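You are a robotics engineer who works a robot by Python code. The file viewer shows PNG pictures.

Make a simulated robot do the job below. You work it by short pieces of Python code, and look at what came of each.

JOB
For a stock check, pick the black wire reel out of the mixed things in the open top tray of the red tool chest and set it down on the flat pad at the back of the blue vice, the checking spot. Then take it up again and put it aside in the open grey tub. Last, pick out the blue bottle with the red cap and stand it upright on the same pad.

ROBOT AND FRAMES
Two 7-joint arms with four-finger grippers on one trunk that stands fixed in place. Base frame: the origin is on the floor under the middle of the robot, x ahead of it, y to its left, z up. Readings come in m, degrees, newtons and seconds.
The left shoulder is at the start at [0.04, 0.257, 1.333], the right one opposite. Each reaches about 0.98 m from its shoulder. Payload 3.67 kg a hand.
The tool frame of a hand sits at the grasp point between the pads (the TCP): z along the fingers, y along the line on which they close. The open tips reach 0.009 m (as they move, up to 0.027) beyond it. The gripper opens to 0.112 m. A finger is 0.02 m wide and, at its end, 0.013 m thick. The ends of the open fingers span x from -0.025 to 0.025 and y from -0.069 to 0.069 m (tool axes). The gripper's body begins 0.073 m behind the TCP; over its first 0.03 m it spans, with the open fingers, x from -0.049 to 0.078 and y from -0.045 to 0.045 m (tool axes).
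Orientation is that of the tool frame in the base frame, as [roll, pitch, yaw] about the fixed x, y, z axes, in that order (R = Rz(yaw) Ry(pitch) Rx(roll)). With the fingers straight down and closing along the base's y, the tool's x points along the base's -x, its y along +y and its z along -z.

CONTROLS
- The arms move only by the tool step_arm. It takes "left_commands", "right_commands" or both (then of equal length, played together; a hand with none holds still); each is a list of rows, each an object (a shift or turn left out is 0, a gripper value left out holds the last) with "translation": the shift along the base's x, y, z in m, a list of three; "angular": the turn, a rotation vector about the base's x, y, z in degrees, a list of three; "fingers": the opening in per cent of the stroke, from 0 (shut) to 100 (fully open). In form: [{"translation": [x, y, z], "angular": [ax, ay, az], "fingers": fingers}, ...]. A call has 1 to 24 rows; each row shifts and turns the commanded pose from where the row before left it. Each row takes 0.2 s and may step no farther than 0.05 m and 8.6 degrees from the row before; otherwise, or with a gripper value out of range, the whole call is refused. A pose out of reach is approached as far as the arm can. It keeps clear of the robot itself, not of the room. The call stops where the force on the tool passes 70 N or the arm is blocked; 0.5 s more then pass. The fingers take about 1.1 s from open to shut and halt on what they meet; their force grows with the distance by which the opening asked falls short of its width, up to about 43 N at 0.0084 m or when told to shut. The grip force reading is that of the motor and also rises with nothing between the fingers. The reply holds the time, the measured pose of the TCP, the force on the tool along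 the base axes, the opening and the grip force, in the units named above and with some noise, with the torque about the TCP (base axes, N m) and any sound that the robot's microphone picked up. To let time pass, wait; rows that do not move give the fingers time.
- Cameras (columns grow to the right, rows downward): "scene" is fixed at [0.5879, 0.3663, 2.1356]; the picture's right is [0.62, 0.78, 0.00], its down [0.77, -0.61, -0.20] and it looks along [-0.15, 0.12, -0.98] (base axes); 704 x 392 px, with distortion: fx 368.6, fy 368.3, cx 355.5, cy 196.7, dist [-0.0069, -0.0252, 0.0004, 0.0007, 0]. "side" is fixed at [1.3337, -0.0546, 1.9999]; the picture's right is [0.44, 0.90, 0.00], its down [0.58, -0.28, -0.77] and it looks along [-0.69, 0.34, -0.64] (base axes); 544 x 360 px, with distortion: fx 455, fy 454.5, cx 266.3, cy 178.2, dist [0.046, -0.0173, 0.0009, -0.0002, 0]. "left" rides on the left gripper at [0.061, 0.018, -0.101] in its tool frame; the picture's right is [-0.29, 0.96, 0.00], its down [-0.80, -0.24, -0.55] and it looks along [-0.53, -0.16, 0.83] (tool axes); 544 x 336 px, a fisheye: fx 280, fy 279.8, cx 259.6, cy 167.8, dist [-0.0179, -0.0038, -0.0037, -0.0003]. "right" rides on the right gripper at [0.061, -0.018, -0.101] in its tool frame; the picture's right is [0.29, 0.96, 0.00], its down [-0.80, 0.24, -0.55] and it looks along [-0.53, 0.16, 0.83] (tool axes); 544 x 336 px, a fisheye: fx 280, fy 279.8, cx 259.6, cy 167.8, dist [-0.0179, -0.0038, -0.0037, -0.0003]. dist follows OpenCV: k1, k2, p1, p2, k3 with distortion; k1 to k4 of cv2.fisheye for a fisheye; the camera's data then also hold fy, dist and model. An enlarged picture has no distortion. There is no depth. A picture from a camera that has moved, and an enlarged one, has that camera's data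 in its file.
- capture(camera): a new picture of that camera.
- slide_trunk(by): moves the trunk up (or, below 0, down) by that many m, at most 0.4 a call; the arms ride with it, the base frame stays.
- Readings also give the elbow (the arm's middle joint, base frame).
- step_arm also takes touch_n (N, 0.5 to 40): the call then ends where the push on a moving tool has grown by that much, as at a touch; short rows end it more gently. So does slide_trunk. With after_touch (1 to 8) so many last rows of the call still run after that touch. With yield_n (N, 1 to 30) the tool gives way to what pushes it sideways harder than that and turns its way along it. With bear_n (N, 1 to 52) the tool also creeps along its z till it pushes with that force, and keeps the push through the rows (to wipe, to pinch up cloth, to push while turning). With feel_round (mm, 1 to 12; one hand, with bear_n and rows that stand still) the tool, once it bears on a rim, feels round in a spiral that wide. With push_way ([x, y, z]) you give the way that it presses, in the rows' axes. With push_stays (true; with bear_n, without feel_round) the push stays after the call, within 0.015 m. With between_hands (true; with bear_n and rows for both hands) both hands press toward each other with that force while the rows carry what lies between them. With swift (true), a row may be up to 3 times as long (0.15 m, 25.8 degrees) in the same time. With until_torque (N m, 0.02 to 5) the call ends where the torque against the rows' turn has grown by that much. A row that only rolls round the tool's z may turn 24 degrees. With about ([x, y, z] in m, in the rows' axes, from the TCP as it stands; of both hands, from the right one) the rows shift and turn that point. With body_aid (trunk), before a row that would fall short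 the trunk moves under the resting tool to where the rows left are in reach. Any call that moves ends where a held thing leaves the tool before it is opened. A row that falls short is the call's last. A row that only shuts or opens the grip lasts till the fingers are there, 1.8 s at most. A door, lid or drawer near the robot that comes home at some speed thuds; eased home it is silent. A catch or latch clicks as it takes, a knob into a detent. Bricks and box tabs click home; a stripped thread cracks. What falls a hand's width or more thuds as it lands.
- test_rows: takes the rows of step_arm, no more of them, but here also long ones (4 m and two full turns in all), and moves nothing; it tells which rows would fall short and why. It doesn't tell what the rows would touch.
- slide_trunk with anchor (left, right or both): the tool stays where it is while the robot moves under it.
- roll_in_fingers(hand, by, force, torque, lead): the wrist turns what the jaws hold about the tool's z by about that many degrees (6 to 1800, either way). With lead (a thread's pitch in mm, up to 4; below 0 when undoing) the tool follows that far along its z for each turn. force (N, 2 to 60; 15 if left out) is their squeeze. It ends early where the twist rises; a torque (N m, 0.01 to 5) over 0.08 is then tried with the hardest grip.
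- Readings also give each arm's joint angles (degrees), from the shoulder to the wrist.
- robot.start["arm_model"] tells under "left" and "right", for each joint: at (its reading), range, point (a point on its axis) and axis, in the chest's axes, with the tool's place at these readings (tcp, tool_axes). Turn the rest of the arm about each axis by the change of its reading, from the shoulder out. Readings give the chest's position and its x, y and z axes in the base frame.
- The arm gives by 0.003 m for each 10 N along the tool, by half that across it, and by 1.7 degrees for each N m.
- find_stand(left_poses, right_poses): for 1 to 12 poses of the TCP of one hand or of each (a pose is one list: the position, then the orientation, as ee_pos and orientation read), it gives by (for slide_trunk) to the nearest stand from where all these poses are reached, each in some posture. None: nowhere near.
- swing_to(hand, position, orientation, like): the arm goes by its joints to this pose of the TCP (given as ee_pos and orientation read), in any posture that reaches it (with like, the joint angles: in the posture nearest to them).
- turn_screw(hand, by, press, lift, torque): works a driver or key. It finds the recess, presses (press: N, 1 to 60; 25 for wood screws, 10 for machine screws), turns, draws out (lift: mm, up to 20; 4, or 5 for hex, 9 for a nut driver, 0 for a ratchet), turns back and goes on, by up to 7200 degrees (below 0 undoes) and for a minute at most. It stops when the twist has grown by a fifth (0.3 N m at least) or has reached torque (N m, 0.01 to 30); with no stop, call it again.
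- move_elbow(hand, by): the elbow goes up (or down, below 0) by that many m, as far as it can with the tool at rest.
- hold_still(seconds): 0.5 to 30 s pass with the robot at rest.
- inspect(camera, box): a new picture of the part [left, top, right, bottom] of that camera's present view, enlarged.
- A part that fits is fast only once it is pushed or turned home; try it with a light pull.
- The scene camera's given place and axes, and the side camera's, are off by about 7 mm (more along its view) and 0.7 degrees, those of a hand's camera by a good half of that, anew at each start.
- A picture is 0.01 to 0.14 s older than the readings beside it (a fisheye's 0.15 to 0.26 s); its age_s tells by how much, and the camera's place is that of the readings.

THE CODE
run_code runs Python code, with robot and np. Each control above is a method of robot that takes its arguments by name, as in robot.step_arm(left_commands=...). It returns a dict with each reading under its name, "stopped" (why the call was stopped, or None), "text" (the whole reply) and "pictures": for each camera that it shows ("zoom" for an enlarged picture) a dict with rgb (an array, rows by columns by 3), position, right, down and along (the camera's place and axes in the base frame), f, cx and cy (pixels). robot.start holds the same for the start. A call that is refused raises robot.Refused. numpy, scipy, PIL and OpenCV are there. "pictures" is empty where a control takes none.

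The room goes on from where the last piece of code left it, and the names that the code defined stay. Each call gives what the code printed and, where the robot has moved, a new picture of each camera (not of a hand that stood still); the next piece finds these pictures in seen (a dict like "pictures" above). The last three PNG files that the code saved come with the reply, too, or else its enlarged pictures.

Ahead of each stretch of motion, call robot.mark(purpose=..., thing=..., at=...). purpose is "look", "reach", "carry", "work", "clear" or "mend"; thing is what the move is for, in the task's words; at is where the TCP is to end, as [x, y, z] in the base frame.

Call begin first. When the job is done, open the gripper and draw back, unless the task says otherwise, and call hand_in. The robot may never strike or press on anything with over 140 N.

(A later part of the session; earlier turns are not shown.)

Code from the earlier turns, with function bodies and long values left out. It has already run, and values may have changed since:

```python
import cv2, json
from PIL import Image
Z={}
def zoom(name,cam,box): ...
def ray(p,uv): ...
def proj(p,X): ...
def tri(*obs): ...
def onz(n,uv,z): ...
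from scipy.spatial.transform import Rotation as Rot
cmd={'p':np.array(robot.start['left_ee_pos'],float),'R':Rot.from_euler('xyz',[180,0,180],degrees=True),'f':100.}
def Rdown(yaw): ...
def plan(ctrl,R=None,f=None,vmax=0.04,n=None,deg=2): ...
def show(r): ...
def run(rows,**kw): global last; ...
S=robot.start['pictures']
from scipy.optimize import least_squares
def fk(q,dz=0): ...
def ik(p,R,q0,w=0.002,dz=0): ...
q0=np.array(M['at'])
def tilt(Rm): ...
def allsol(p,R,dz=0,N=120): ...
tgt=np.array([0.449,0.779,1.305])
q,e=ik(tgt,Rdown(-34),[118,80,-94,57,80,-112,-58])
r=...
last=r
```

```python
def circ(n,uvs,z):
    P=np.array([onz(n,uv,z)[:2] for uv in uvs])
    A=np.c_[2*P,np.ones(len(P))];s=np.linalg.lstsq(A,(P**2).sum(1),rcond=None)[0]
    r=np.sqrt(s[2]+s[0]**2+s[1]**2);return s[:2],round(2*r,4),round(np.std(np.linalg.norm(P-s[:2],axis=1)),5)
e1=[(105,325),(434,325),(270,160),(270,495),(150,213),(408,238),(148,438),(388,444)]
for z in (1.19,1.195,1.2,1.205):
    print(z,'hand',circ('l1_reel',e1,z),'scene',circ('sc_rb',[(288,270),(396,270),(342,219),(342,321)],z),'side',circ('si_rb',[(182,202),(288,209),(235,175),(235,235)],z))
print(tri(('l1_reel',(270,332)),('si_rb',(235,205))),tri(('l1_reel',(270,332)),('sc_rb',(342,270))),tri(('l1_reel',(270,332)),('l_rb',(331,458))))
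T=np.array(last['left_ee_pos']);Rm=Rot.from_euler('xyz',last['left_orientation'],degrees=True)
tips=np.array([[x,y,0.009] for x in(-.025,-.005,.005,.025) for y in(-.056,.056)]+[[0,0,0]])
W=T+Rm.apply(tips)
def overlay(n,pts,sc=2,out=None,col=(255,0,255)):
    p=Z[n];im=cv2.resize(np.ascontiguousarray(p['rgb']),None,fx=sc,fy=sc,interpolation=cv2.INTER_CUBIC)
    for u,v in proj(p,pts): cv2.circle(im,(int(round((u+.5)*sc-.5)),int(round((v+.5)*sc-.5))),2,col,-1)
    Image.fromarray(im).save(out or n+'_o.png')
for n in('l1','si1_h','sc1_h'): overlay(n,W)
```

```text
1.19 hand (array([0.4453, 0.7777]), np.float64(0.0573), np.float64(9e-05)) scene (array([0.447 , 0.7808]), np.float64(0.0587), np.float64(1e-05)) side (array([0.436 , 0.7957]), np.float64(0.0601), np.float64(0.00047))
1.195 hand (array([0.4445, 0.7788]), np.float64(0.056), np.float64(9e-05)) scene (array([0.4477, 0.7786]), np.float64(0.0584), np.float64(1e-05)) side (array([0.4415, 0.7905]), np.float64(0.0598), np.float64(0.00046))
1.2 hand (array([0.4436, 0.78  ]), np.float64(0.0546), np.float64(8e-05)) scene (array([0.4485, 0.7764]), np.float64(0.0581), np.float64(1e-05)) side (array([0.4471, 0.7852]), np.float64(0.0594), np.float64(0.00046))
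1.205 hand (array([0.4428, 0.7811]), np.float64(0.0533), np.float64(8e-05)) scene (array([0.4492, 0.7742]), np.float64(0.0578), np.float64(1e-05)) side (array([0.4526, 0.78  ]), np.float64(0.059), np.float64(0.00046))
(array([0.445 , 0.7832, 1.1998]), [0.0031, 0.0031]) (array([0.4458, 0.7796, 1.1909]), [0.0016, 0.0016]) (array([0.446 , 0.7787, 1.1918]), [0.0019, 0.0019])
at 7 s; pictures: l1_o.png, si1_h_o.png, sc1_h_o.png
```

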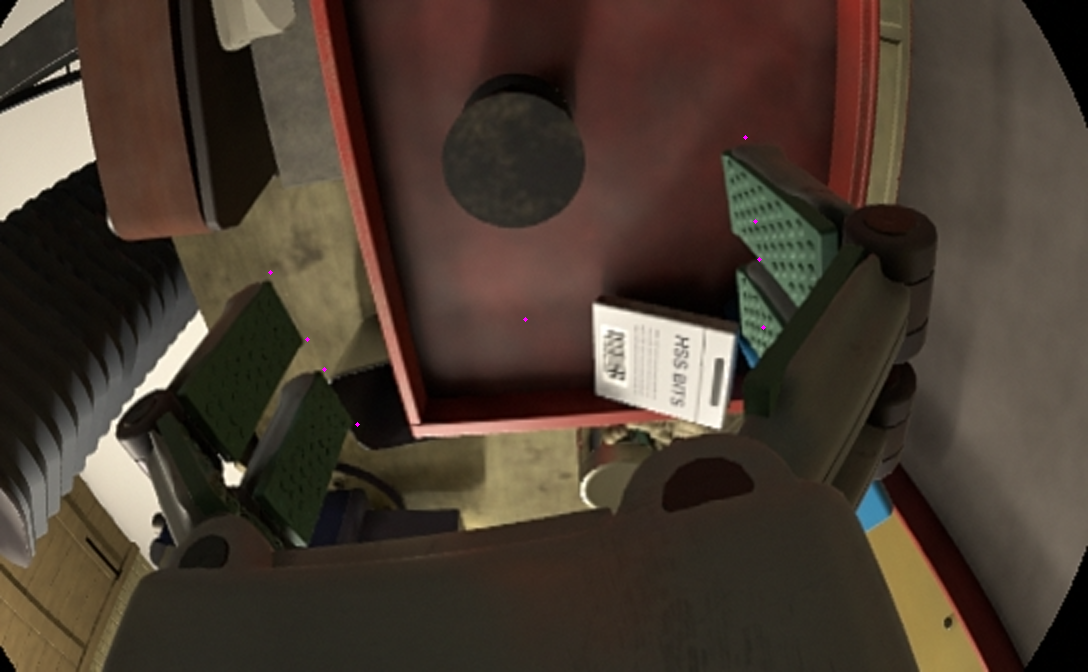

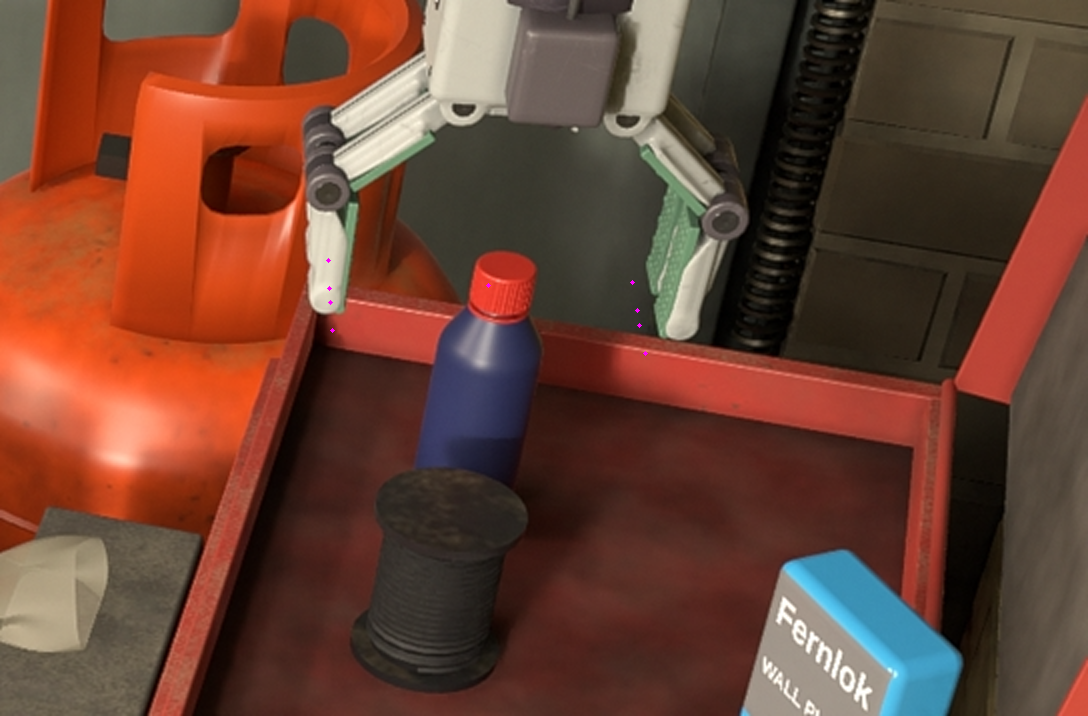

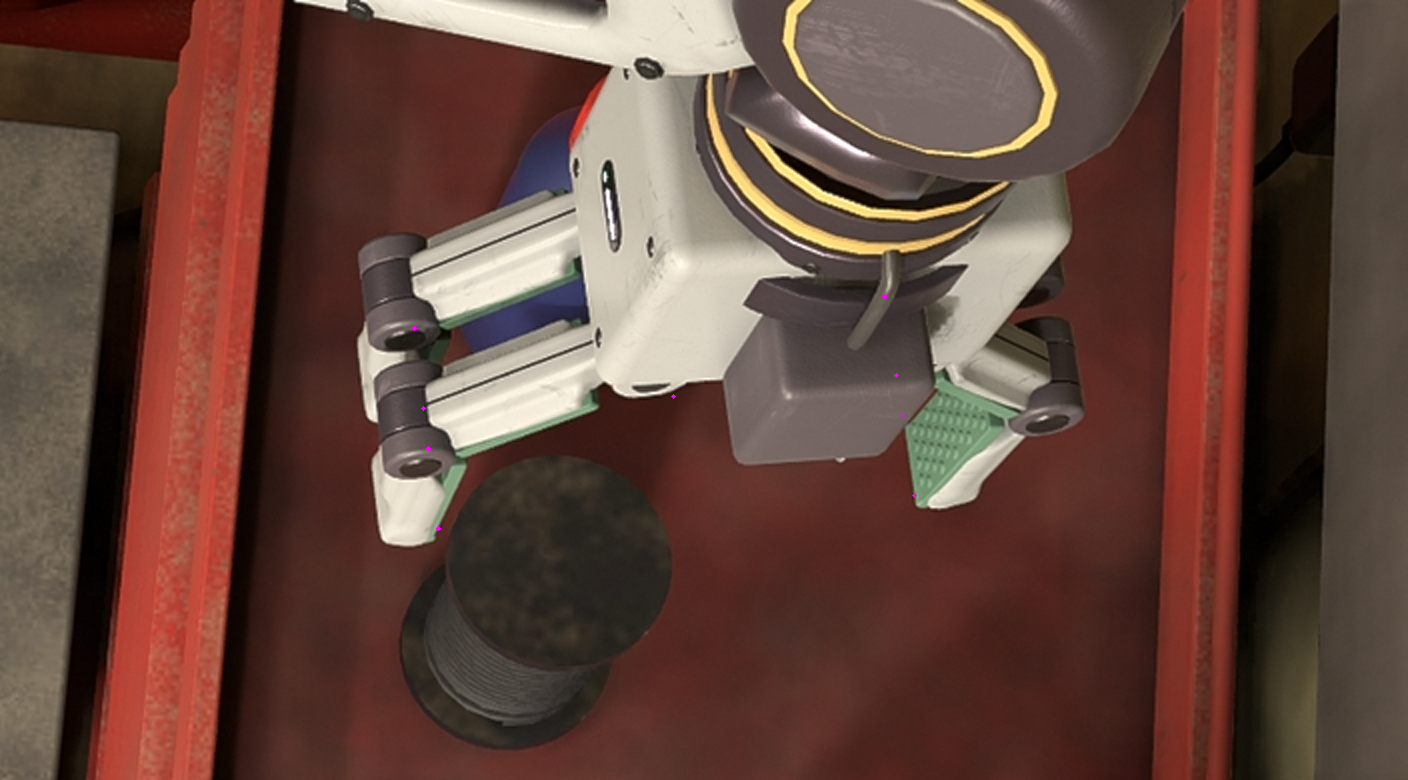

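```python
Z['l0']=S['left'];Z['sc0']=S['scene'];Z['si0']=S['side']
def camof(n): return 0 if n.startswith('sc') else 1 if n.startswith('si') else 2
def corr(p,c):
    A=np.stack([p['right'],p['down'],p['along']],1)
    B=A@Rot.from_rotvec(c[3:]).as_matrix()
    q=dict(p);q['position']=p['position']+A@c[:3];q['right'],q['down'],q['along']=B.T;return q
def tool(r,pt): return np.array(r['left_ee_pos'])+Rot.from_euler('xyz',r['left_orientation'],degrees=True).apply(pt)
r1=last
known=[('si1_h',(172,155.5),tool(r1,[-.025,-.056,.009]),2),('si1_h',(329,168),tool(r1,[-.025,.056,.009]),2),
       ('sc1_h',(217.5,269.5),tool(r1,[-.025,-.056,.009]),2),('sc1_h',(459,253),tool(r1,[-.025,.056,.009]),2)]
for uv,x,y in [((361.5,77),.025,1),((366,116),.005,1),((369,135),-.005,1),((371,168),-.025,1),((134.5,141),.025,-1),((151.5,170.5),.005,-1),((161.5,187),-.005,-1),((176,210),-.025,-1)]:
    known.append(('l1',uv,tool(r1,[x,y*.056,.009]),2))
ties={'reel':[('sc_rb',(342,270.5),1.5),('si_rb',(235,205),1.5),('l_rb',(331,458),2),('l1_reel',(270,333),3)],
 'reelbot':[('sc_rb',(316.5,311),2),('si_rb',(217.5,298),2)],
 'cap':[('sc_rb',(378.5,53.5),1.5),('si_rb',(272,36),1.5)],
 'c1':[('sc_tray',(232,7),2),('si_tray',(168,62),2)],
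 'c2':[('sc_tray',(198,338),2),('si_tray',(99,275),2),('l1',(207,218),1.5)],
 'c4':[('sc_tray',(461,28),2),('si_tray',(411,99),2)],
 'pad1':[('sc_vice',(482,133),1.5),('si_vice',(420,206),1.5),('l0',(251,207),1.5)],
 'pad2':[('sc_vice',(467,293),1.5),('si_vice',(390,286),1.5)],
 'pad3':[('sc_vice',(232,265),3),('si_vice',(247,243),3)],
 'pad4':[('sc_vice',(253,107),3),('si_vice',(284,168),3)],
 't1':[('sc_tub',(168,103),5),('si_tub',(135,55),5),('l0',(283,85),2)],
 't2':[('sc_tub',(392,86),5),('si_tub',(333,70),5),('l0',(351,104),2)],
 't3':[('sc_tub',(408,240),5),('si_tub',(330,170),5),('l0',(334,146),2)],
 't4':[('sc_tub',(180,262),5),('si_tub',(129,152),5),('l0',(270,129),2)]}
def bundle():
    global CC,PT
    names=list(ties);X0=np.array([tri(*[(n,uv) for n,uv,s in ties[k]])[0] for k in names])
    sig=np.array([[.005,.005,.009,.008,.008,.008]]*2+[[.003,.003,.004,.005,.005,.005]])
    def f(x):
        c=x[:18].reshape(3,6);X=x[18:].reshape(-1,3);res=[(c/sig).ravel()]
        for n,uv,P,s in known: res.append((proj(corr(Z[n],c[camof(n)]),P)[0]-uv)/s)
        for k,P in zip(names,X):
            for n,uv,s in ties[k]: res.append((proj(corr(Z[n],c[camof(n)]),P)[0]-uv)/s)
        return np.concatenate(res)
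    s=least_squares(f,np.r_[np.zeros(18),X0.ravel()],loss='soft_l1',x_scale=0.005)
    CC=s.x[:18].reshape(3,6);PT=dict(zip(names,s.x[18:].reshape(-1,3)))
    print(CC,'rms',np.sqrt((s.fun**2).mean()),'max',np.abs(s.fun).max())
    for k in PT: print(k,PT[k])
bundle()
def C(n): return corr(Z[n],CC[camof(n)])
z=PT['reel'][2]
print('hand',circ(C('l1_reel'),e1,z),'scene',circ(C('sc_rb'),[(288,270),(396,270),(342,219),(342,321)],z))
```

```text
[[ 0.0011 -0.0003  0.0065  0.0046 -0.0001  0.0015]
 [-0.0009  0.0016  0.0011 -0.0032 -0.0023 -0.0002]
 [ 0.0038 -0.0021 -0.0057 -0.0028 -0.0041 -0.0041]] rms 0.4632610364625226 max 1.434212041171376
reel [0.4444 0.783  1.1912]
reelbot [0.4442 0.7837 1.1257]
cap [0.3739 0.8528 1.2443]
c1 [0.2238 0.8809 1.1474]
c2 [0.5152 0.5883 1.1448]
c4 [0.4178 1.0771 1.151 ]
pad1 [0.718  0.324  1.0123]
pad2 [0.7823 0.2601 1.0136]
pad3 [0.6844 0.162  1.014 ]
pad4 [0.6213 0.2263 1.0138]
t1 [0.4653 0.4595 1.0132]
t2 [0.536  0.5723 1.0087]
t3 [0.6123 0.5224 1.0093]
t4 [0.5414 0.4116 1.0112]
hand (array([0.445 , 0.7821]), np.float64(0.058), np.float64(0.0001)) scene (array([0.4443, 0.7825]), np.float64(0.0584), np.float64(1e-05))
at 7 s; pictures: none, as the robot has not moved
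```

```python
G=np.array([0.4446,0.7826,1.187])
robot.mark(purpose="reach",thing="black wire reel",at=G.tolist())
rows,Q=plan([[G[0],G[1],1.26],G],f=72,vmax=0.03)
r=run(rows)
```

```text
time_s: 9.1
left_ee_pos: [0.4453, 0.7818, 1.1878]
left_orientation: [-179.9, -0.2, 145.9]
left_contact_force: [0.6, 0.0, 0.7]
left_ft_torque: [-0.03, 0.01, -0.03]
left_finger_gap: 0.0806
left_finger_force: 0.0
left_joint angles: [102.6, 87.9, -91.3, 67.1, 85.8, -100.5, -55.3]
left_elbow: [0.0876, 0.6102, 1.3431]
right_ee_pos: [0.4273, 0.0512, 1.4141]
right_orientation: [-180.0, -0.1, -180.0]
right_contact_force: [0.3, -0.1, 1.4]
right_ft_torque: [-0.01, -0.02, 0.0]
right_finger_gap: 0.112
right_finger_force: 0.0
right_joint angles: [126.5, 16.9, -87.6, 90.8, 125.6, -101.3, 78.2]
right_elbow: [0.3186, -0.3293, 1.5398]
left joints allow a turn about the tool's z of: [110.0, -220.0]
trunk travel left (down, up): [-0.453, 0.061]
chest position: [0.0051, 0.0034, 1.3316]
chest axes: [[1.0, 0.0, -0.0038], [0.0, 1.0, -0.0029], [0.0038, 0.0029, 1.0]]
at 9 s; pictures: scene, left, side
```

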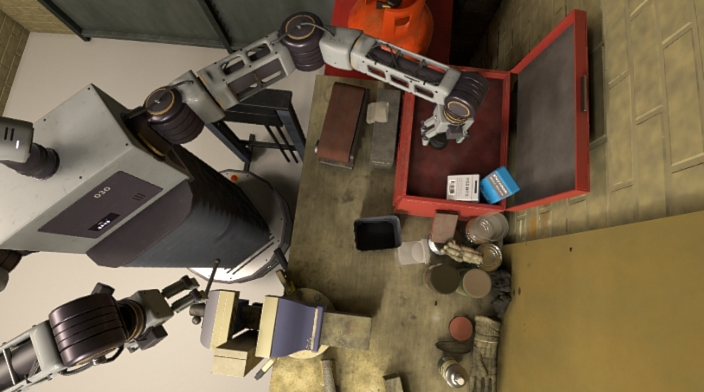

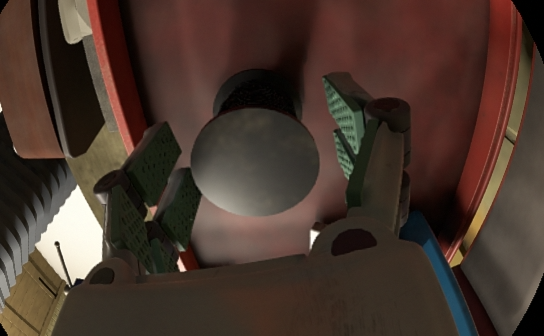

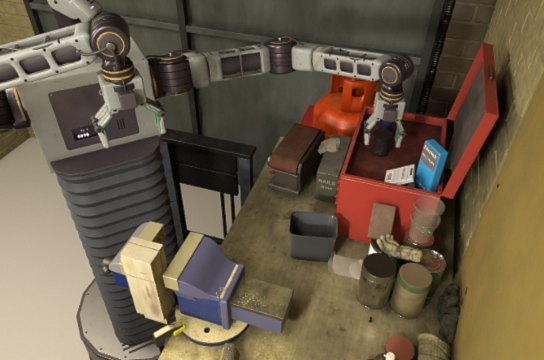

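```python
Z['l2']=seen['left'];r2=last
zoom('si2','side',[352,100,422,170]);zoom('l2z','left',[175,60,335,225])
for z in(1.188,1.191,1.194): print(z,circ(C('l2'),[(191,160),(319,160),(255,108),(255,215)],z))
```

```text
si2 {'position': array([ 1.3337, -0.0546,  1.9999]), 'right': array([0.4427, 0.8967, 0.    ]), 'down': array([ 0.5759, -0.2843, -0.7665]), 'along': array([-0.6873,  0.3394, -0.6423]), 'f': 2332.5, 'cx': -344.5, 'cy': 400.2, 'age_s': 0.025, 'rgb': (358, 544, 3)}
l2z {'position': array([0.4052, 0.8319, 1.2882]), 'right': array([ 0.7768,  0.6298, -0.0022]), 'down': array([ 0.5265, -0.6475,  0.5509]), 'along': array([ 0.3456, -0.4291, -0.8346]), 'f': 855.1, 'cx': 288.0, 'cy': 360.4, 'age_s': 0.198, 'rgb': (544, 544, 3)}
1.188 (array([0.4463, 0.7826]), np.float64(0.0574), np.float64(0.00013))
1.191 (array([0.4451, 0.7842]), np.float64(0.0557), np.float64(0.00012))
1.194 (array([0.4439, 0.7858]), np.float64(0.0541), np.float64(0.00012))
at 9 s; pictures: si2.png, l2z.png
```

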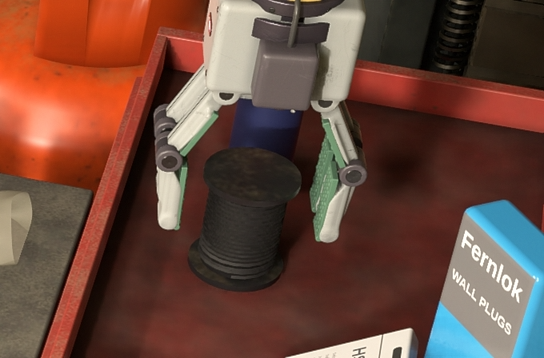

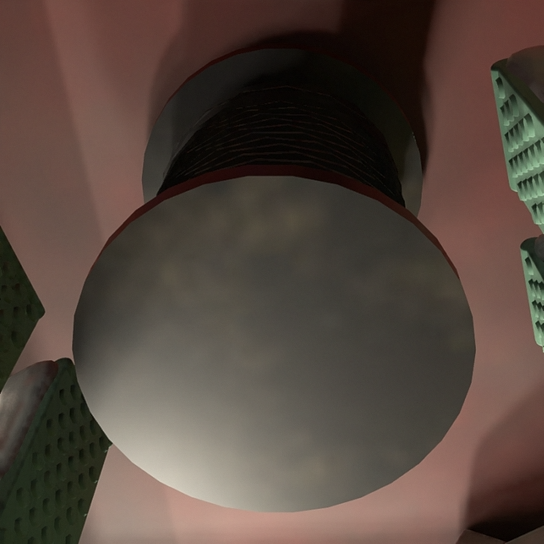

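```python
robot.mark(purpose="reach",thing="black wire reel",at=G.tolist())
r=run([{'fingers':42}]);r3=r
zoom('si3','side',[352,100,422,170])
PAD=np.mean([PT[k] for k in('pad1','pad2','pad3','pad4')],0);print(PAD)
rows,Q=plan([[G[0],G[1],1.27],[0.52,0.62,1.27],[PAD[0],PAD[1],1.22],[PAD[0],PAD[1],1.10]],vmax=0.042)
print(len(rows));print(Q)
print(robot.test_rows(left_commands=rows)['text'])
```

```text
time_s: 9.9
left_ee_pos: [0.4454, 0.7816, 1.1876]
left_orientation: [-179.8, -0.2, 145.9]
left_contact_force: [0.6, -0.4, 0.3]
left_mean force: [-0.11, -0.2, 0.28]
left_ft_torque: [0.01, -0.01, -0.01]
left_finger_gap: 0.0554
left_finger_force: 36.3
left_joint angles: [102.5, 87.8, -91.3, 67.0, 85.8, -100.5, -55.3]
left_elbow: [0.0827, 0.602, 1.3401]
right_ee_pos: [0.4272, 0.0513, 1.4142]
right_orientation: [-180.0, -0.1, -180.0]
right_contact_force: [-0.5, 0.8, 0.5]
right_mean force: [-0.22, 0.12, 0.18]
right_ft_torque: [0.0, 0.01, 0.01]
right_finger_gap: 0.112
right_finger_force: 0.0
right_joint angles: [126.5, 16.9, -87.6, 90.8, 125.6, -101.3, 78.2]
right_elbow: [0.3186, -0.3293, 1.5398]
left joints allow a turn about the tool's z of: [110.0, -220.0]
trunk travel left (down, up): [-0.453, 0.061]
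chest position: [0.0049, 0.0034, 1.3316]
chest axes: [[1.0, 0.0, -0.0037], [0.0, 1.0, -0.0029], [0.0037, 0.0029, 1.0]]
si3 {'position': array([ 1.3337, -0.0546,  1.9999]), 'right': array([0.4427, 0.8967, 0.    ]), 'down': array([ 0.5759, -0.2843, -0.7665]), 'along': array([-0.6873,  0.3394, -0.6423]), 'f': 2332.5, 'cx': -344.5, 'cy': 400.2, 'age_s': 0.028, 'rgb': (358, 544, 3)}
[0.7015 0.2431 1.0134]
21
[[0.4446 0.7826 1.187 ]
 [0.4447 0.7825 1.1937]
 [0.4458 0.7801 1.2135]
 [0.4517 0.7673 1.2434]
 [0.4656 0.7372 1.2647]
 [0.4823 0.7014 1.27  ]
 [0.4992 0.6651 1.269 ]
 [0.5162 0.629  1.2668]
 [0.5334 0.593  1.2637]
 [0.5505 0.557  1.2601]
 [0.5677 0.5211 1.2562]
 [0.5849 0.4852 1.2519]
 [0.6021 0.4494 1.2473]
 [0.6194 0.4136 1.2423]
 [0.6364 0.3782 1.2351]
 [0.6532 0.3434 1.2245]
 [0.6692 0.3101 1.2093]
 [0.6837 0.28   1.1876]
 [0.695  0.2566 1.1574]
 [0.7003 0.2456 1.1265]
 [0.7014 0.2432 1.1067]
 [0.7015 0.2431 1.1   ]]
every row is in reach
at 10 s; pictures: scene, left, side, si3.png
```

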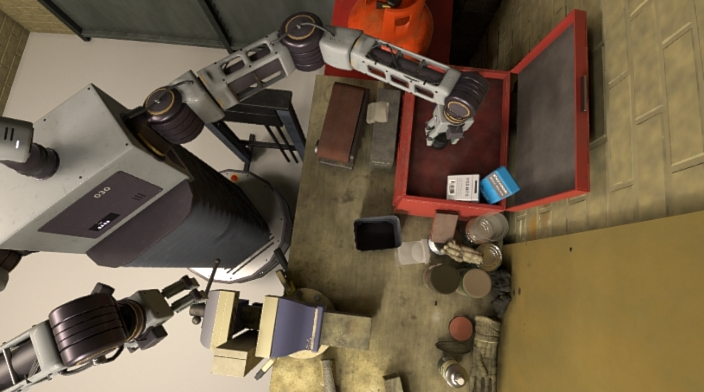

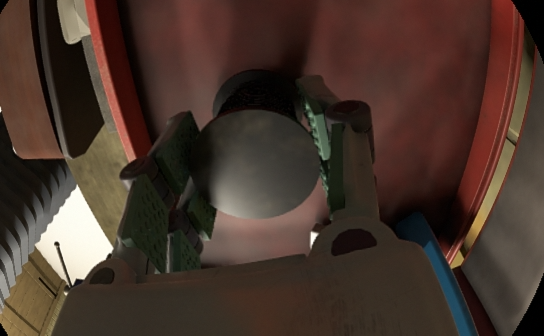

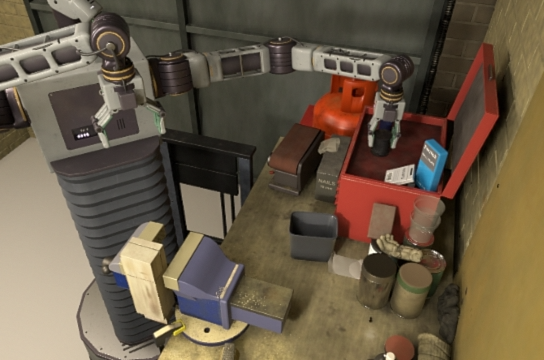

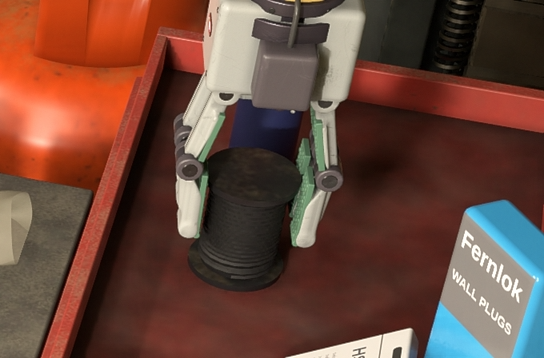

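```python
robot.mark(purpose="carry",thing="black wire reel",at=[float(PAD[0]),float(PAD[1]),1.076])
rows,Q=plan([[G[0],G[1],1.27],[0.52,0.62,1.27],[PAD[0],PAD[1],1.22],[PAD[0],PAD[1],1.097]],vmax=0.042)
r=run(rows);r4=r;Z['l4']=r['pictures'].get('left')
zoom('si4','side',[215,230,325,340]);zoom('sc4','scene',[300,290,400,370])
```

```text
time_s: 14.6
left_ee_pos: [0.7013, 0.2428, 1.1041]
left_orientation: [179.9, 0.0, 145.9]
left_contact_force: [-1.7, 1.3, 13.0]
left_ft_torque: [0.04, 0.16, 0.01]
left_finger_gap: 0.0567
left_finger_force: 38.5
left_joint angles: [91.9, 35.4, -93.7, 68.8, 92.3, -87.9, -0.8]
left_elbow: [0.346, 0.4326, 1.3428]
right_ee_pos: [0.4254, 0.0499, 1.4153]
right_orientation: [179.9, 0.0, 179.9]
right_contact_force: [0.0, -0.9, -0.1]
right_ft_torque: [0.01, 0.02, -0.05]
right_finger_gap: 0.112
right_finger_force: 0.0
right_joint angles: [126.6, 16.5, -87.5, 90.6, 125.7, -101.4, 78.5]
right_elbow: [0.3132, -0.3244, 1.5404]
left joints allow a turn about the tool's z of: [170.0, -170.0]
trunk travel left (down, up): [-0.453, 0.061]
chest position: [0.0044, 0.0003, 1.3313]
chest axes: [[1.0, 0.0, -0.0036], [0.0, 1.0, -0.0007], [0.0036, 0.0007, 1.0]]
si4 {'position': array([ 1.3337, -0.0546,  1.9999]), 'right': array([0.4427, 0.8967, 0.    ]), 'down': array([ 0.5759, -0.2843, -0.7665]), 'along': array([-0.6873,  0.3394, -0.6423]), 'f': 1493.9, 'cx': 259.8, 'cy': -170.1, 'age_s': 0.05, 'rgb': (358, 544, 3)}
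sc4 {'position': array([0.5879, 0.3663, 2.1356]), 'right': array([0.6205, 0.7842, 0.    ]), 'down': array([ 0.7691, -0.6086, -0.1952]), 'along': array([-0.153 ,  0.1211, -0.9808]), 'f': 1785.3, 'cx': 379.0, 'cy': -452.3, 'age_s': 0.022, 'rgb': (390, 704, 3)}
at 15 s; pictures: scene, left, side, si4.png, sc4.png
```

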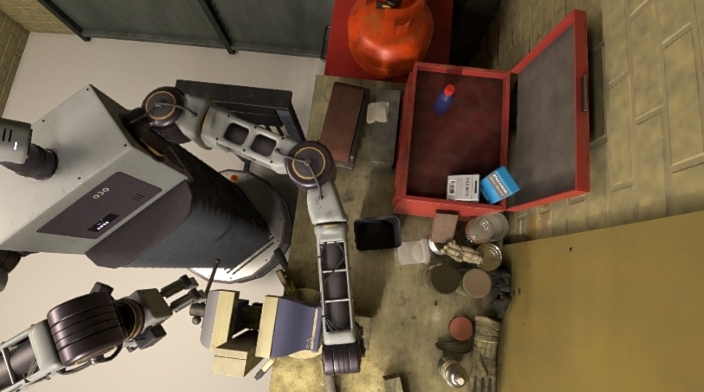

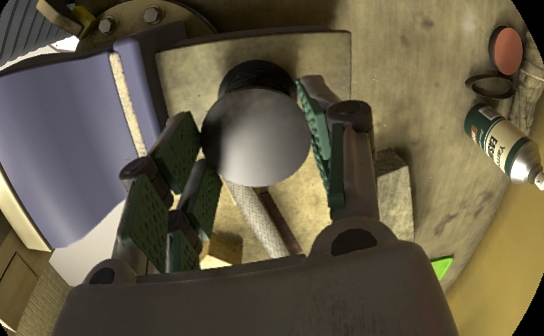

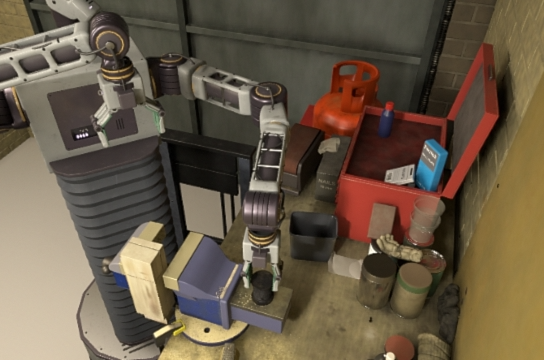

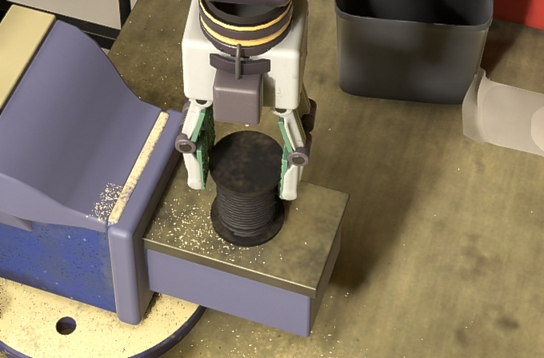

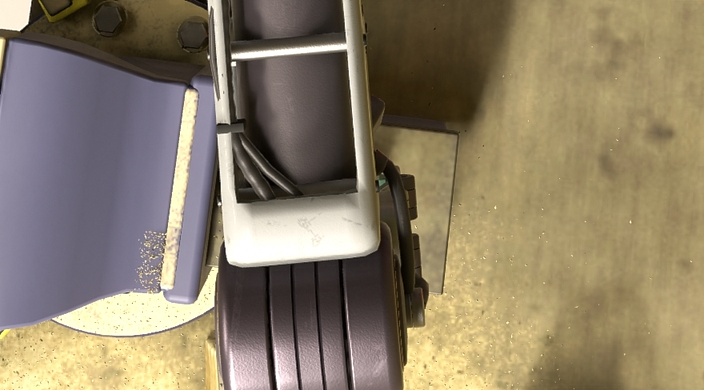

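```python
zoom('l4z','left',[175,45,335,205]);zoom('si4b','side',[230,255,295,318])
for z in(1.075,1.08,1.085,1.09): print(z,circ(C('l4'),[(201,137),(311,137),(256,89),(256,186)],z))
print(tri((C('si4'),(247,157)),(C('l4'),(256,141))))
print(onz(C('si4'),(247.5,217),1.017))
print('pad corners',tri((C('l4'),(351,30)),(C('si_vice'),(420,206)),(C('sc_vice'),(482,133))),tri((C('l4'),(156,52)),(C('si_vice'),(284,168)),(C('sc_vice'),(253,107))))
```

```text
l4z {'position': array([0.6609, 0.2911, 1.2041]), 'right': array([0.775 , 0.6319, 0.0007]), 'down': array([ 0.5248, -0.6443,  0.5563]), 'along': array([ 0.352 , -0.4308, -0.831 ]), 'f': 856.9, 'cx': 288.5, 'cy': 422.0, 'age_s': 0.189, 'rgb': (544, 544, 3)}
si4b {'position': array([ 1.3337, -0.0546,  1.9999]), 'right': array([0.4427, 0.8967, 0.    ]), 'down': array([ 0.5759, -0.2843, -0.7665]), 'along': array([-0.6873,  0.3394, -0.6423]), 'f': 2607.0, 'cx': 293.7, 'cy': -439.6, 'age_s': 0.05, 'rgb': (358, 544, 3)}
Traceback (most recent call last):
  File "code17", line 3, in <module>
    for z in(1.075,1.08,1.085,1.09): print(z,circ(C('l4'),[(201,137),(311,137),(256,89),(256,186)],z))
                                                  ~^^^^^^
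  File "code12", line 43, in C
    def C(n): return corr(Z[n],CC[camof(n)])
                     ~~~~^^^^^^^^^^^^^^^^^^^
  File "code12", line 5, in corr
    A=np.stack([p['right'],p['down'],p['along']],1)
                ~^^^^^^^^^
TypeError: 'NoneType' object is not subscriptable
at 15 s; pictures: l4z.png, si4b.png
```

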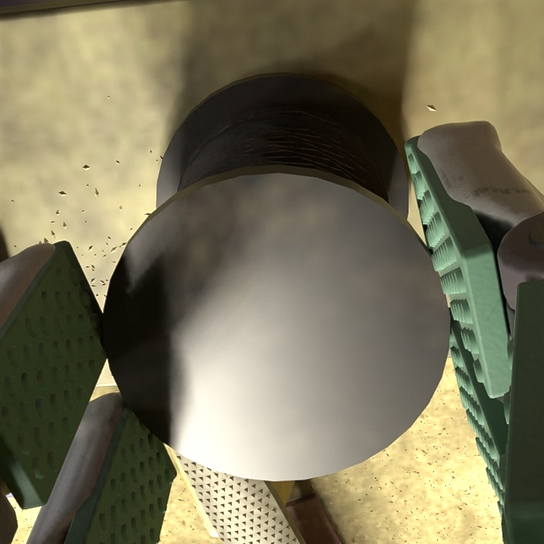

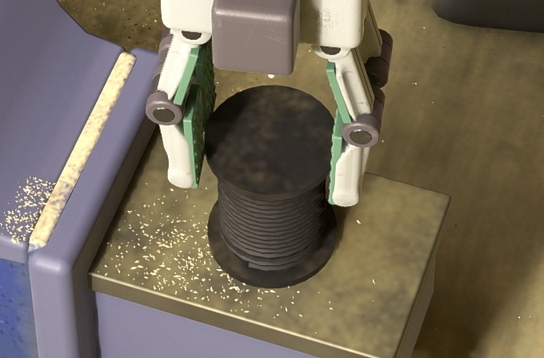

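```python
Z['l4']=robot.capture(camera='left')['pictures']['left']
e4=[(103,328),(451,325),(275,173),(277,481)]
for z in(1.075,1.08,1.085,1.09): print(z,circ(C('l4z'),e4,z),circ(C('si4b'),[(204,138),(334,142),(269,85),(269,194)],z))
print(tri((C('si4b'),(269,139)),(C('l4z'),(277,343))))
for z in(1.015,1.02,1.025,1.03): print('bot',z,circ(C('l4z'),[(157,200),(180,130),(283,73),(380,122),(408,195)],z),circ(C('si4b'),[(207,228),(337,232),(272,283),(228,269),(316,271)],z))
print('pad corners',tri((C('l4'),(351,30)),(C('si_vice'),(420,206)),(C('sc_vice'),(482,133))),tri((C('l4'),(156,52)),(C('si_vice'),(284,168)),(C('sc_vice'),(253,107))))
print('before: bot',[ (z,circ(C('l2z'),[(143,185),(175,100),(280,48),(385,100),(422,190)],z)) for z in (1.12,1.125,1.13)])
print('before: top',[ (z,circ(C('l2z'),[(73,345),(476,345),(274,176),(274,512)],z)) for z in (1.186,1.19)])
```

```text
1.075 (array([0.7047, 0.2392]), np.float64(0.0608), np.float64(1e-05)) (array([0.6959, 0.2446]), np.float64(0.0574), np.float64(0.0004))
1.08 (array([0.7031, 0.2414]), np.float64(0.0585), np.float64(1e-05)) (array([0.6993, 0.243 ]), np.float64(0.0571), np.float64(0.0004))
1.085 (array([0.7014, 0.2436]), np.float64(0.0562), np.float64(1e-05)) (array([0.7028, 0.2413]), np.float64(0.0568), np.float64(0.0004))
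1.09 (array([0.6997, 0.2458]), np.float64(0.0539), np.float64(1e-05)) (array([0.7062, 0.2397]), np.float64(0.0565), np.float64(0.0004))
(array([0.7018, 0.2423, 1.0826]), [0.0005, 0.0005])
bot 1.015 (array([0.7029, 0.2421]), np.float64(0.0578), np.float64(0.00027)) (array([0.6995, 0.2441]), np.float64(0.0585), np.float64(0.00034))
bot 1.02 (array([0.7018, 0.2435]), np.float64(0.0563), np.float64(0.00027)) (array([0.7027, 0.2426]), np.float64(0.0582), np.float64(0.00034))
bot 1.025 (array([0.7007, 0.2449]), np.float64(0.0548), np.float64(0.00026)) (array([0.706, 0.241]), np.float64(0.0579), np.float64(0.00034))
bot 1.03 (array([0.6996, 0.2464]), np.float64(0.0533), np.float64(0.00025)) (array([0.7092, 0.2395]), np.float64(0.0576), np.float64(0.00034))
pad corners (array([0.7184, 0.3243, 1.0135]), [0.0006, 0.0003, 0.0005]) (array([0.6218, 0.2265, 1.0143]), [0.0004, 0.0011, 0.001])
before: bot [(1.12, (array([0.448, 0.781]), np.float64(0.0591), np.float64(0.00043))), (1.125, (array([0.4468, 0.7827]), np.float64(0.0574), np.float64(0.00042))), (1.13, (array([0.4455, 0.7843]), np.float64(0.0557), np.float64(0.0004)))]
before: top [(1.186, (array([0.4477, 0.7811]), np.float64(0.0595), np.float64(5e-05))), (1.19, (array([0.4461, 0.7832]), np.float64(0.0573), np.float64(5e-05)))]
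at 15 s; pictures: none, as the robot has not moved
```

```python
for i in range(2):
    r=robot.hold_still(seconds=0.5)
    print(r['time_s'],r['left_ee_pos'],r['left_mean force'],r['left_ft_torque'],r['left_finger_gap'],r['left_finger_force'])
print(r4.keys())
zoom('l4f','left',[280,60,400,220]);zoom('l4g','left',[105,95,245,275])
```

```text
15.1 [0.7013, 0.2428, 1.1041] [-2.24, 1.15, 12.25] [0.09, 0.19, 0.01] 0.0567 38.1
15.6 [0.7013, 0.2427, 1.1041] [-2.52, 1.42, 11.87] [0.04, 0.18, -0.05] 0.0567 38.9
dict_keys(['stopped', 'text', 'time_s', 'left_ee_pos', 'left_orientation', 'left_contact_force', 'left_ft_torque', 'left_finger_gap', 'left_finger_force', 'left_joint angles', 'left_elbow', 'right_ee_pos', 'right_orientation', 'right_contact_force', 'right_ft_torque', 'right_finger_gap', 'right_finger_force', 'right_joint angles', 'right_elbow', "left joints allow a turn about the tool's z of", 'trunk travel left (down, up)', 'chest position', 'chest axes', 'pictures'])
l4f {'position': array([0.6609, 0.2911, 1.2041]), 'right': array([0.7749, 0.6321, 0.0006]), 'down': array([ 0.525 , -0.644 ,  0.5564]), 'along': array([ 0.3522, -0.4309, -0.8309]), 'f': 824.9, 'cx': -0.6, 'cy': 372.0, 'age_s': 0.179, 'rgb': (544, 544, 3)}
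l4g {'position': array([0.6609, 0.2911, 1.2041]), 'right': array([0.7749, 0.6321, 0.0006]), 'down': array([ 0.525 , -0.644 ,  0.5564]), 'along': array([ 0.3522, -0.4309, -0.8309]), 'f': 714.8, 'cx': 527.2, 'cy': 215.2, 'age_s': 0.179, 'rgb': (544, 544, 3)}
at 16 s; pictures: scene, side, l4f.png, l4g.png
```

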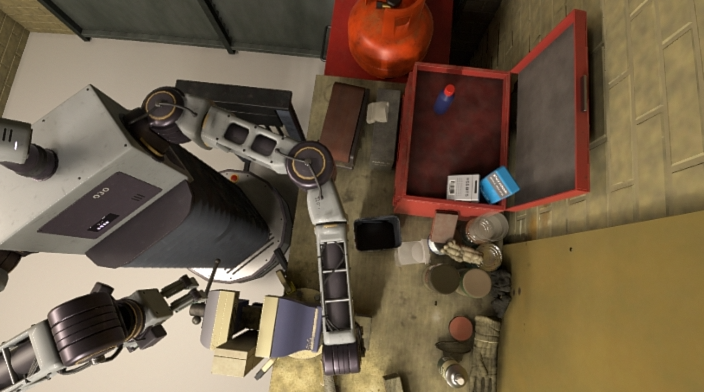

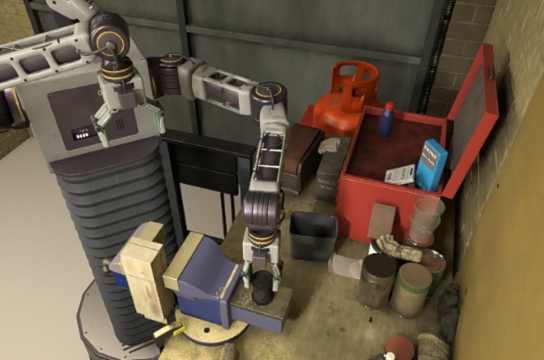

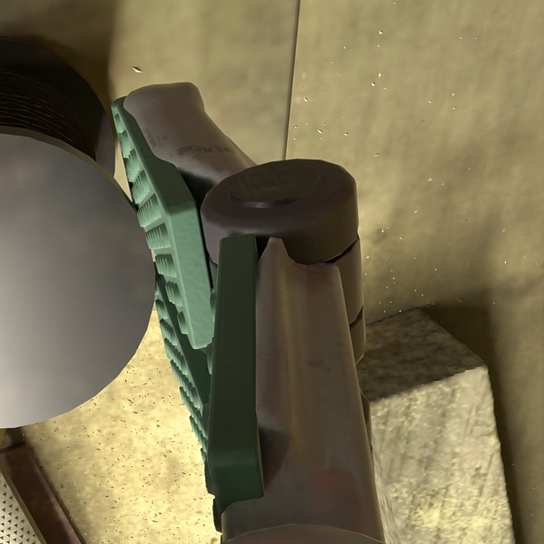

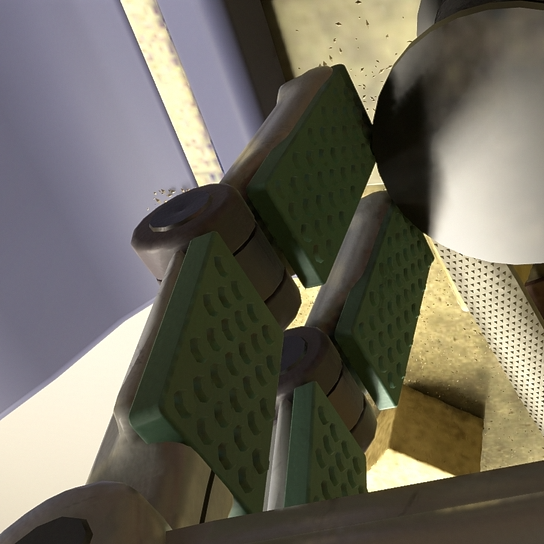

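```python
RP=np.array([0.7020,0.2425])
robot.mark(purpose="clear",thing="black wire reel",at=[0.702,0.2425,1.13])
d=RP-cmd['p'][:2]
r=run([{'translation':[0,0,0.005]},{'fingers':78},{'translation':[0,0,0.007]},{'translation':[d[0],d[1],0.014]},{'translation':[0,0,0.007]}])
r=robot.hold_still(seconds=1.5);r5=r;print(r['left_mean force'],r['left_ee_pos'],cmd['p'])
zoom('si5','side',[230,250,295,318]);zoom('l5z','left',[185,35,325,175])
def totool(r,P): return Rot.from_euler('xyz',r['left_orientation'],degrees=True).inv().apply(np.array(P)-r['left_ee_pos'])
for uv in [(343,65),(377,163),(262,212),(322,285),(214,232),(283,335)]:
    o,dd=ray(C('l4g'),uv);a=totool(r4,o);b=totool(r4,o+dd)-a
    print(uv,a+b*(-0.0284-a[1])/b[1])
```

```text
time_s: 17.7
left_ee_pos: [0.7016, 0.2441, 1.1306]
left_orientation: [180.0, 0.0, 145.9]
left_contact_force: [-0.3, 0.5, -0.1]
left_ft_torque: [-0.03, -0.03, 0.01]
left_finger_gap: 0.0878
left_finger_force: 0.2
left_joint angles: [93.5, 35.8, -92.3, 69.3, 92.7, -90.4, -0.6]
left_elbow: [0.3388, 0.4344, 1.3482]
right_ee_pos: [0.4265, 0.0528, 1.4141]
right_orientation: [-180.0, -0.1, -180.0]
right_contact_force: [0.0, 0.0, -0.4]
right_ft_torque: [0.03, 0.0, -0.01]
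right_finger_gap: 0.112
right_finger_force: 0.0
right_joint angles: [126.7, 16.5, -87.5, 90.7, 125.7, -101.4, 78.6]
right_elbow: [0.3157, -0.3269, 1.5401]
left joints allow a turn about the tool's z of: [170.0, -170.0]
trunk travel left (down, up): [-0.453, 0.061]
chest position: [0.0074, 0.0009, 1.3315]
chest axes: [[1.0, 0.0, -0.0051], [0.0, 1.0, -0.0011], [0.0051, 0.0011, 1.0]]
[0.12, -0.03, -0.15] [0.7017, 0.244, 1.1305] [0.702  0.2425 1.13  ]
si5 {'position': array([ 1.3337, -0.0546,  1.9999]), 'right': array([0.4427, 0.8967, 0.    ]), 'down': array([ 0.5759, -0.2843, -0.7665]), 'along': array([-0.6873,  0.3394, -0.6423]), 'f': 2416.4, 'cx': 292.1, 'cy': -381.3, 'age_s': 0.049, 'rgb': (358, 544, 3)}
l5z {'position': array([0.6617, 0.2919, 1.2308]), 'right': array([ 0.7761,  0.6305, -0.0005]), 'down': array([ 0.5243, -0.6451,  0.5558]), 'along': array([ 0.3502, -0.4317, -0.8313]), 'f': 974.1, 'cx': 290.5, 'cy': 517.9, 'age_s': 0.188, 'rgb': (544, 544, 3)}
(343, 65) [ 0.0231 -0.0284  0.029 ]
(377, 163) [ 0.0036 -0.0284  0.023 ]
(262, 212) [ 0.0226 -0.0284 -0.0223]
(322, 285) [ 0.0059 -0.0284 -0.0186]
(214, 232) [ 0.0273 -0.0284 -0.0334]
(283, 335) [ 0.0096 -0.0284 -0.0333]
at 19 s; pictures: scene, left, side, si5.png, l5z.png
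```

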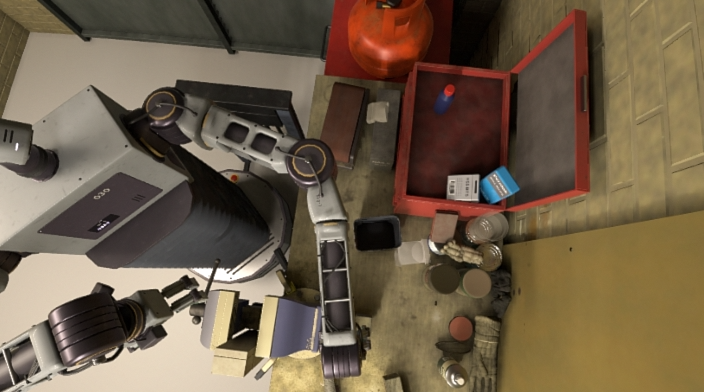

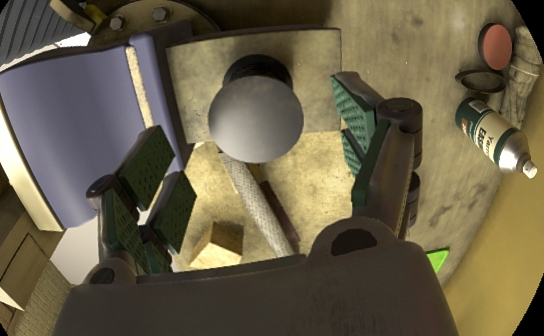

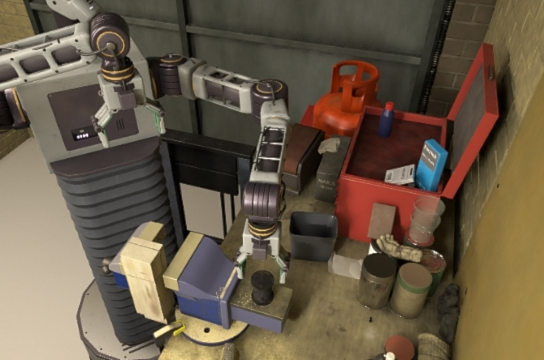

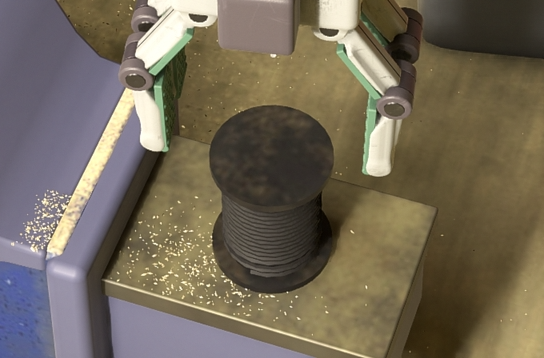

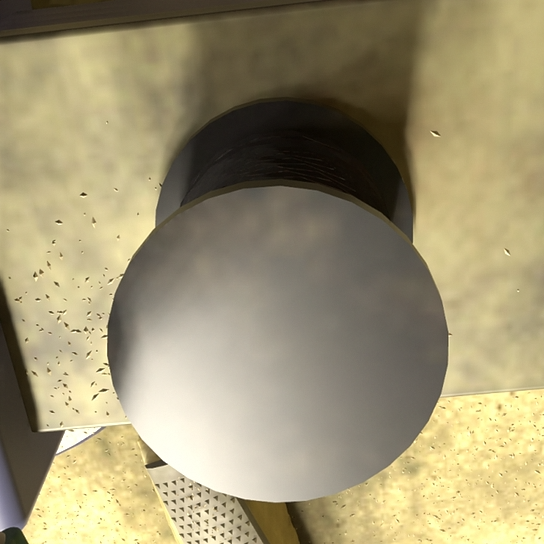

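```python
print(circ(C('l5z'),[(108,343),(448,343),(278,186),(278,502)],1.081),circ(C('si5'),[(209,154),(334,158),(271,105),(271,207)],1.081))
zr=1.011
out=[(160,130),(163,190),(169,240),(195,267),(280,261),(380,251),(413,220),(408,160),(401,105),(365,80),(280,87),(190,96)]
P=np.array([onz(C('sc_tub'),uv,zr)[:2] for uv in out])
rect=cv2.minAreaRect((P*1000).astype(np.float32));print(rect)
out2=[(150,51),(230,55),(315,62),(338,90),(339,120),(338,155),(315,175),(230,169),(145,158),(122,130),(125,100),(128,72)]
P2=np.array([onz(C('si_tub'),uv,zr)[:2] for uv in out2]);print(cv2.minAreaRect((P2*1000).astype(np.float32)))
for z in (0.89,0.9,0.91,0.92):
    Pf=np.array([onz(C('sc_tub'),uv,z)[:2] for uv in [(176,160),(180,220),(230,121),(340,115),(372,140),(378,225)]])
    c=np.array(rect[0])/1000;a=np.radians(57);u=np.array([np.cos(a),np.sin(a)]);v=np.array([u[1],-u[0]])
    print(z,((Pf-c)@u).round(3),((Pf-c)@v).round(3),'outer foot',(onz(C('si_tub'),(220,271),z)[:2]-c)@v)
print('chest foot',tri((C('sc_tub'),(373,66)),(C('si_tub'),(325,155))))
```

```text
(array([0.7036, 0.2415]), np.float64(0.058), np.float64(7e-05)) (array([0.7007, 0.2435]), np.float64(0.0583), np.float64(1e-05))
((538.1903686523438, 490.7141418457031), (144.12435913085938, 100.91893005371094), 57.22029495239258)
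((538.9202880859375, 490.95526123046875), (142.8684844970703, 105.6600341796875), 57.1983528137207)
0.89 [-0.061 -0.063 -0.024  0.048  0.066  0.064] [-0.027  0.012 -0.049 -0.046 -0.027  0.027] outer foot 0.03757256908108054
0.9 [-0.062 -0.063 -0.024  0.047  0.065  0.063] [-0.025  0.013 -0.047 -0.044 -0.026  0.028] outer foot 0.04593813212907152
0.91 [-0.062 -0.063 -0.025  0.046  0.064  0.062] [-0.024  0.014 -0.046 -0.043 -0.025  0.029] outer foot 0.05430369517706209
0.92 [-0.062 -0.063 -0.025  0.045  0.063  0.061] [-0.023  0.014 -0.045 -0.042 -0.024  0.029] outer foot 0.06266925822505316
chest foot (array([0.515 , 0.5923, 0.8959]), [0.0006, 0.0006])
at 19 s; pictures: none, as the robot has not moved
```

```python
G2=np.array([0.7027,0.2413,1.069])
robot.mark(purpose="reach",thing="black wire reel",at=G2.tolist())
rows,Q=plan([G2],f=70,vmax=0.022)
r=run(rows+[{'fingers':38}]);r6=r
Z['l6']=robot.capture(camera='left')['pictures']['left']
ok=(not r['stopped']) and 0.052<r['left_finger_gap']<0.06
if ok:
    robot.mark(purpose="carry",thing="black wire reel",at=[0.5385,0.491,0.958])
    rows,Q=plan([G2+[0,0,0.028]],n=3)
    r=run(rows);r7=r
    Z['l7']=robot.capture(camera='left')['pictures']['left']
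    r=robot.hold_still(seconds=0.5);r8=r;print(r['time_s'],r['left_mean force'],r['left_finger_gap'],r['left_finger_force'])
    Z['l8']=robot.capture(camera='left')['pictures']['left']
    Image.fromarray(np.concatenate([Z[k]['rgb'][40:280,140:380] for k in('l6','l7','l8')],1)).resize((1440,480),Image.BICUBIC).save('seq.png')
```

```text
time_s: 21.2
left_ee_pos: [0.7011, 0.2413, 1.069]
left_orientation: [180.0, -0.2, 145.9]
left_contact_force: [0.8, -0.3, 0.4]
left_ft_torque: [-0.03, -0.06, -0.01]
left_finger_gap: 0.0548
left_finger_force: 42.3
left_joint angles: [90.6, 35.1, -95.9, 68.7, 92.3, -85.0, -0.6]
left_elbow: [0.3448, 0.4312, 1.3265]
right_ee_pos: [0.4267, 0.0527, 1.4141]
right_orientation: [-180.0, -0.1, 179.9]
right_contact_force: [0.4, -0.5, 0.9]
right_ft_torque: [0.01, 0.01, -0.02]
right_finger_gap: 0.112
right_finger_force: 0.1
right_joint angles: [126.9, 16.4, -87.3, 90.2, 125.9, -101.8, 78.4]
right_elbow: [0.3135, -0.326, 1.5387]
left joints allow a turn about the tool's z of: [170.0, -170.0]
trunk travel left (down, up): [-0.453, 0.061]
chest position: [0.0066, 0.0012, 1.3271]
chest axes: [[1.0, 0.0, -0.0052], [0.0, 1.0, -0.0011], [0.0052, 0.0011, 1.0]]
time_s: 22.8
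left_ee_pos: [0.7015, 0.241, 1.099]
left_orientation: [180.0, -0.2, 145.9]
left_contact_force: [0.1, 0.2, -1.7]
left_ft_torque: [0.01, -0.01, 0.04]
left_finger_gap: 0.0548
left_finger_force: 42.3
left_joint angles: [92.3, 35.2, -94.5, 69.0, 92.7, -87.7, -0.5]
left_elbow: [0.3436, 0.433, 1.3391]
right_ee_pos: [0.4265, 0.0527, 1.414]
right_orientation: [-180.0, -0.1, -180.0]
right_contact_force: [0.7, 0.0, 0.4]
right_ft_torque: [-0.01, -0.04, 0.0]
right_finger_gap: 0.112
right_finger_force: 0.0
right_joint angles: [126.9, 16.4, -87.3, 90.3, 125.9, -101.8, 78.5]
right_elbow: [0.3135, -0.326, 1.5387]
left joints allow a turn about the tool's z of: [170.0, -170.0]
trunk travel left (down, up): [-0.449, 0.065]
chest position: [0.0067, 0.0012, 1.3271]
chest axes: [[1.0, 0.0, -0.0053], [0.0, 1.0, -0.0011], [0.0053, 0.0011, 1.0]]
23.3 [-0.31, 0.04, -2.26] 0.0548 43.1
at 23 s; pictures: scene, left, side, seq.png
```

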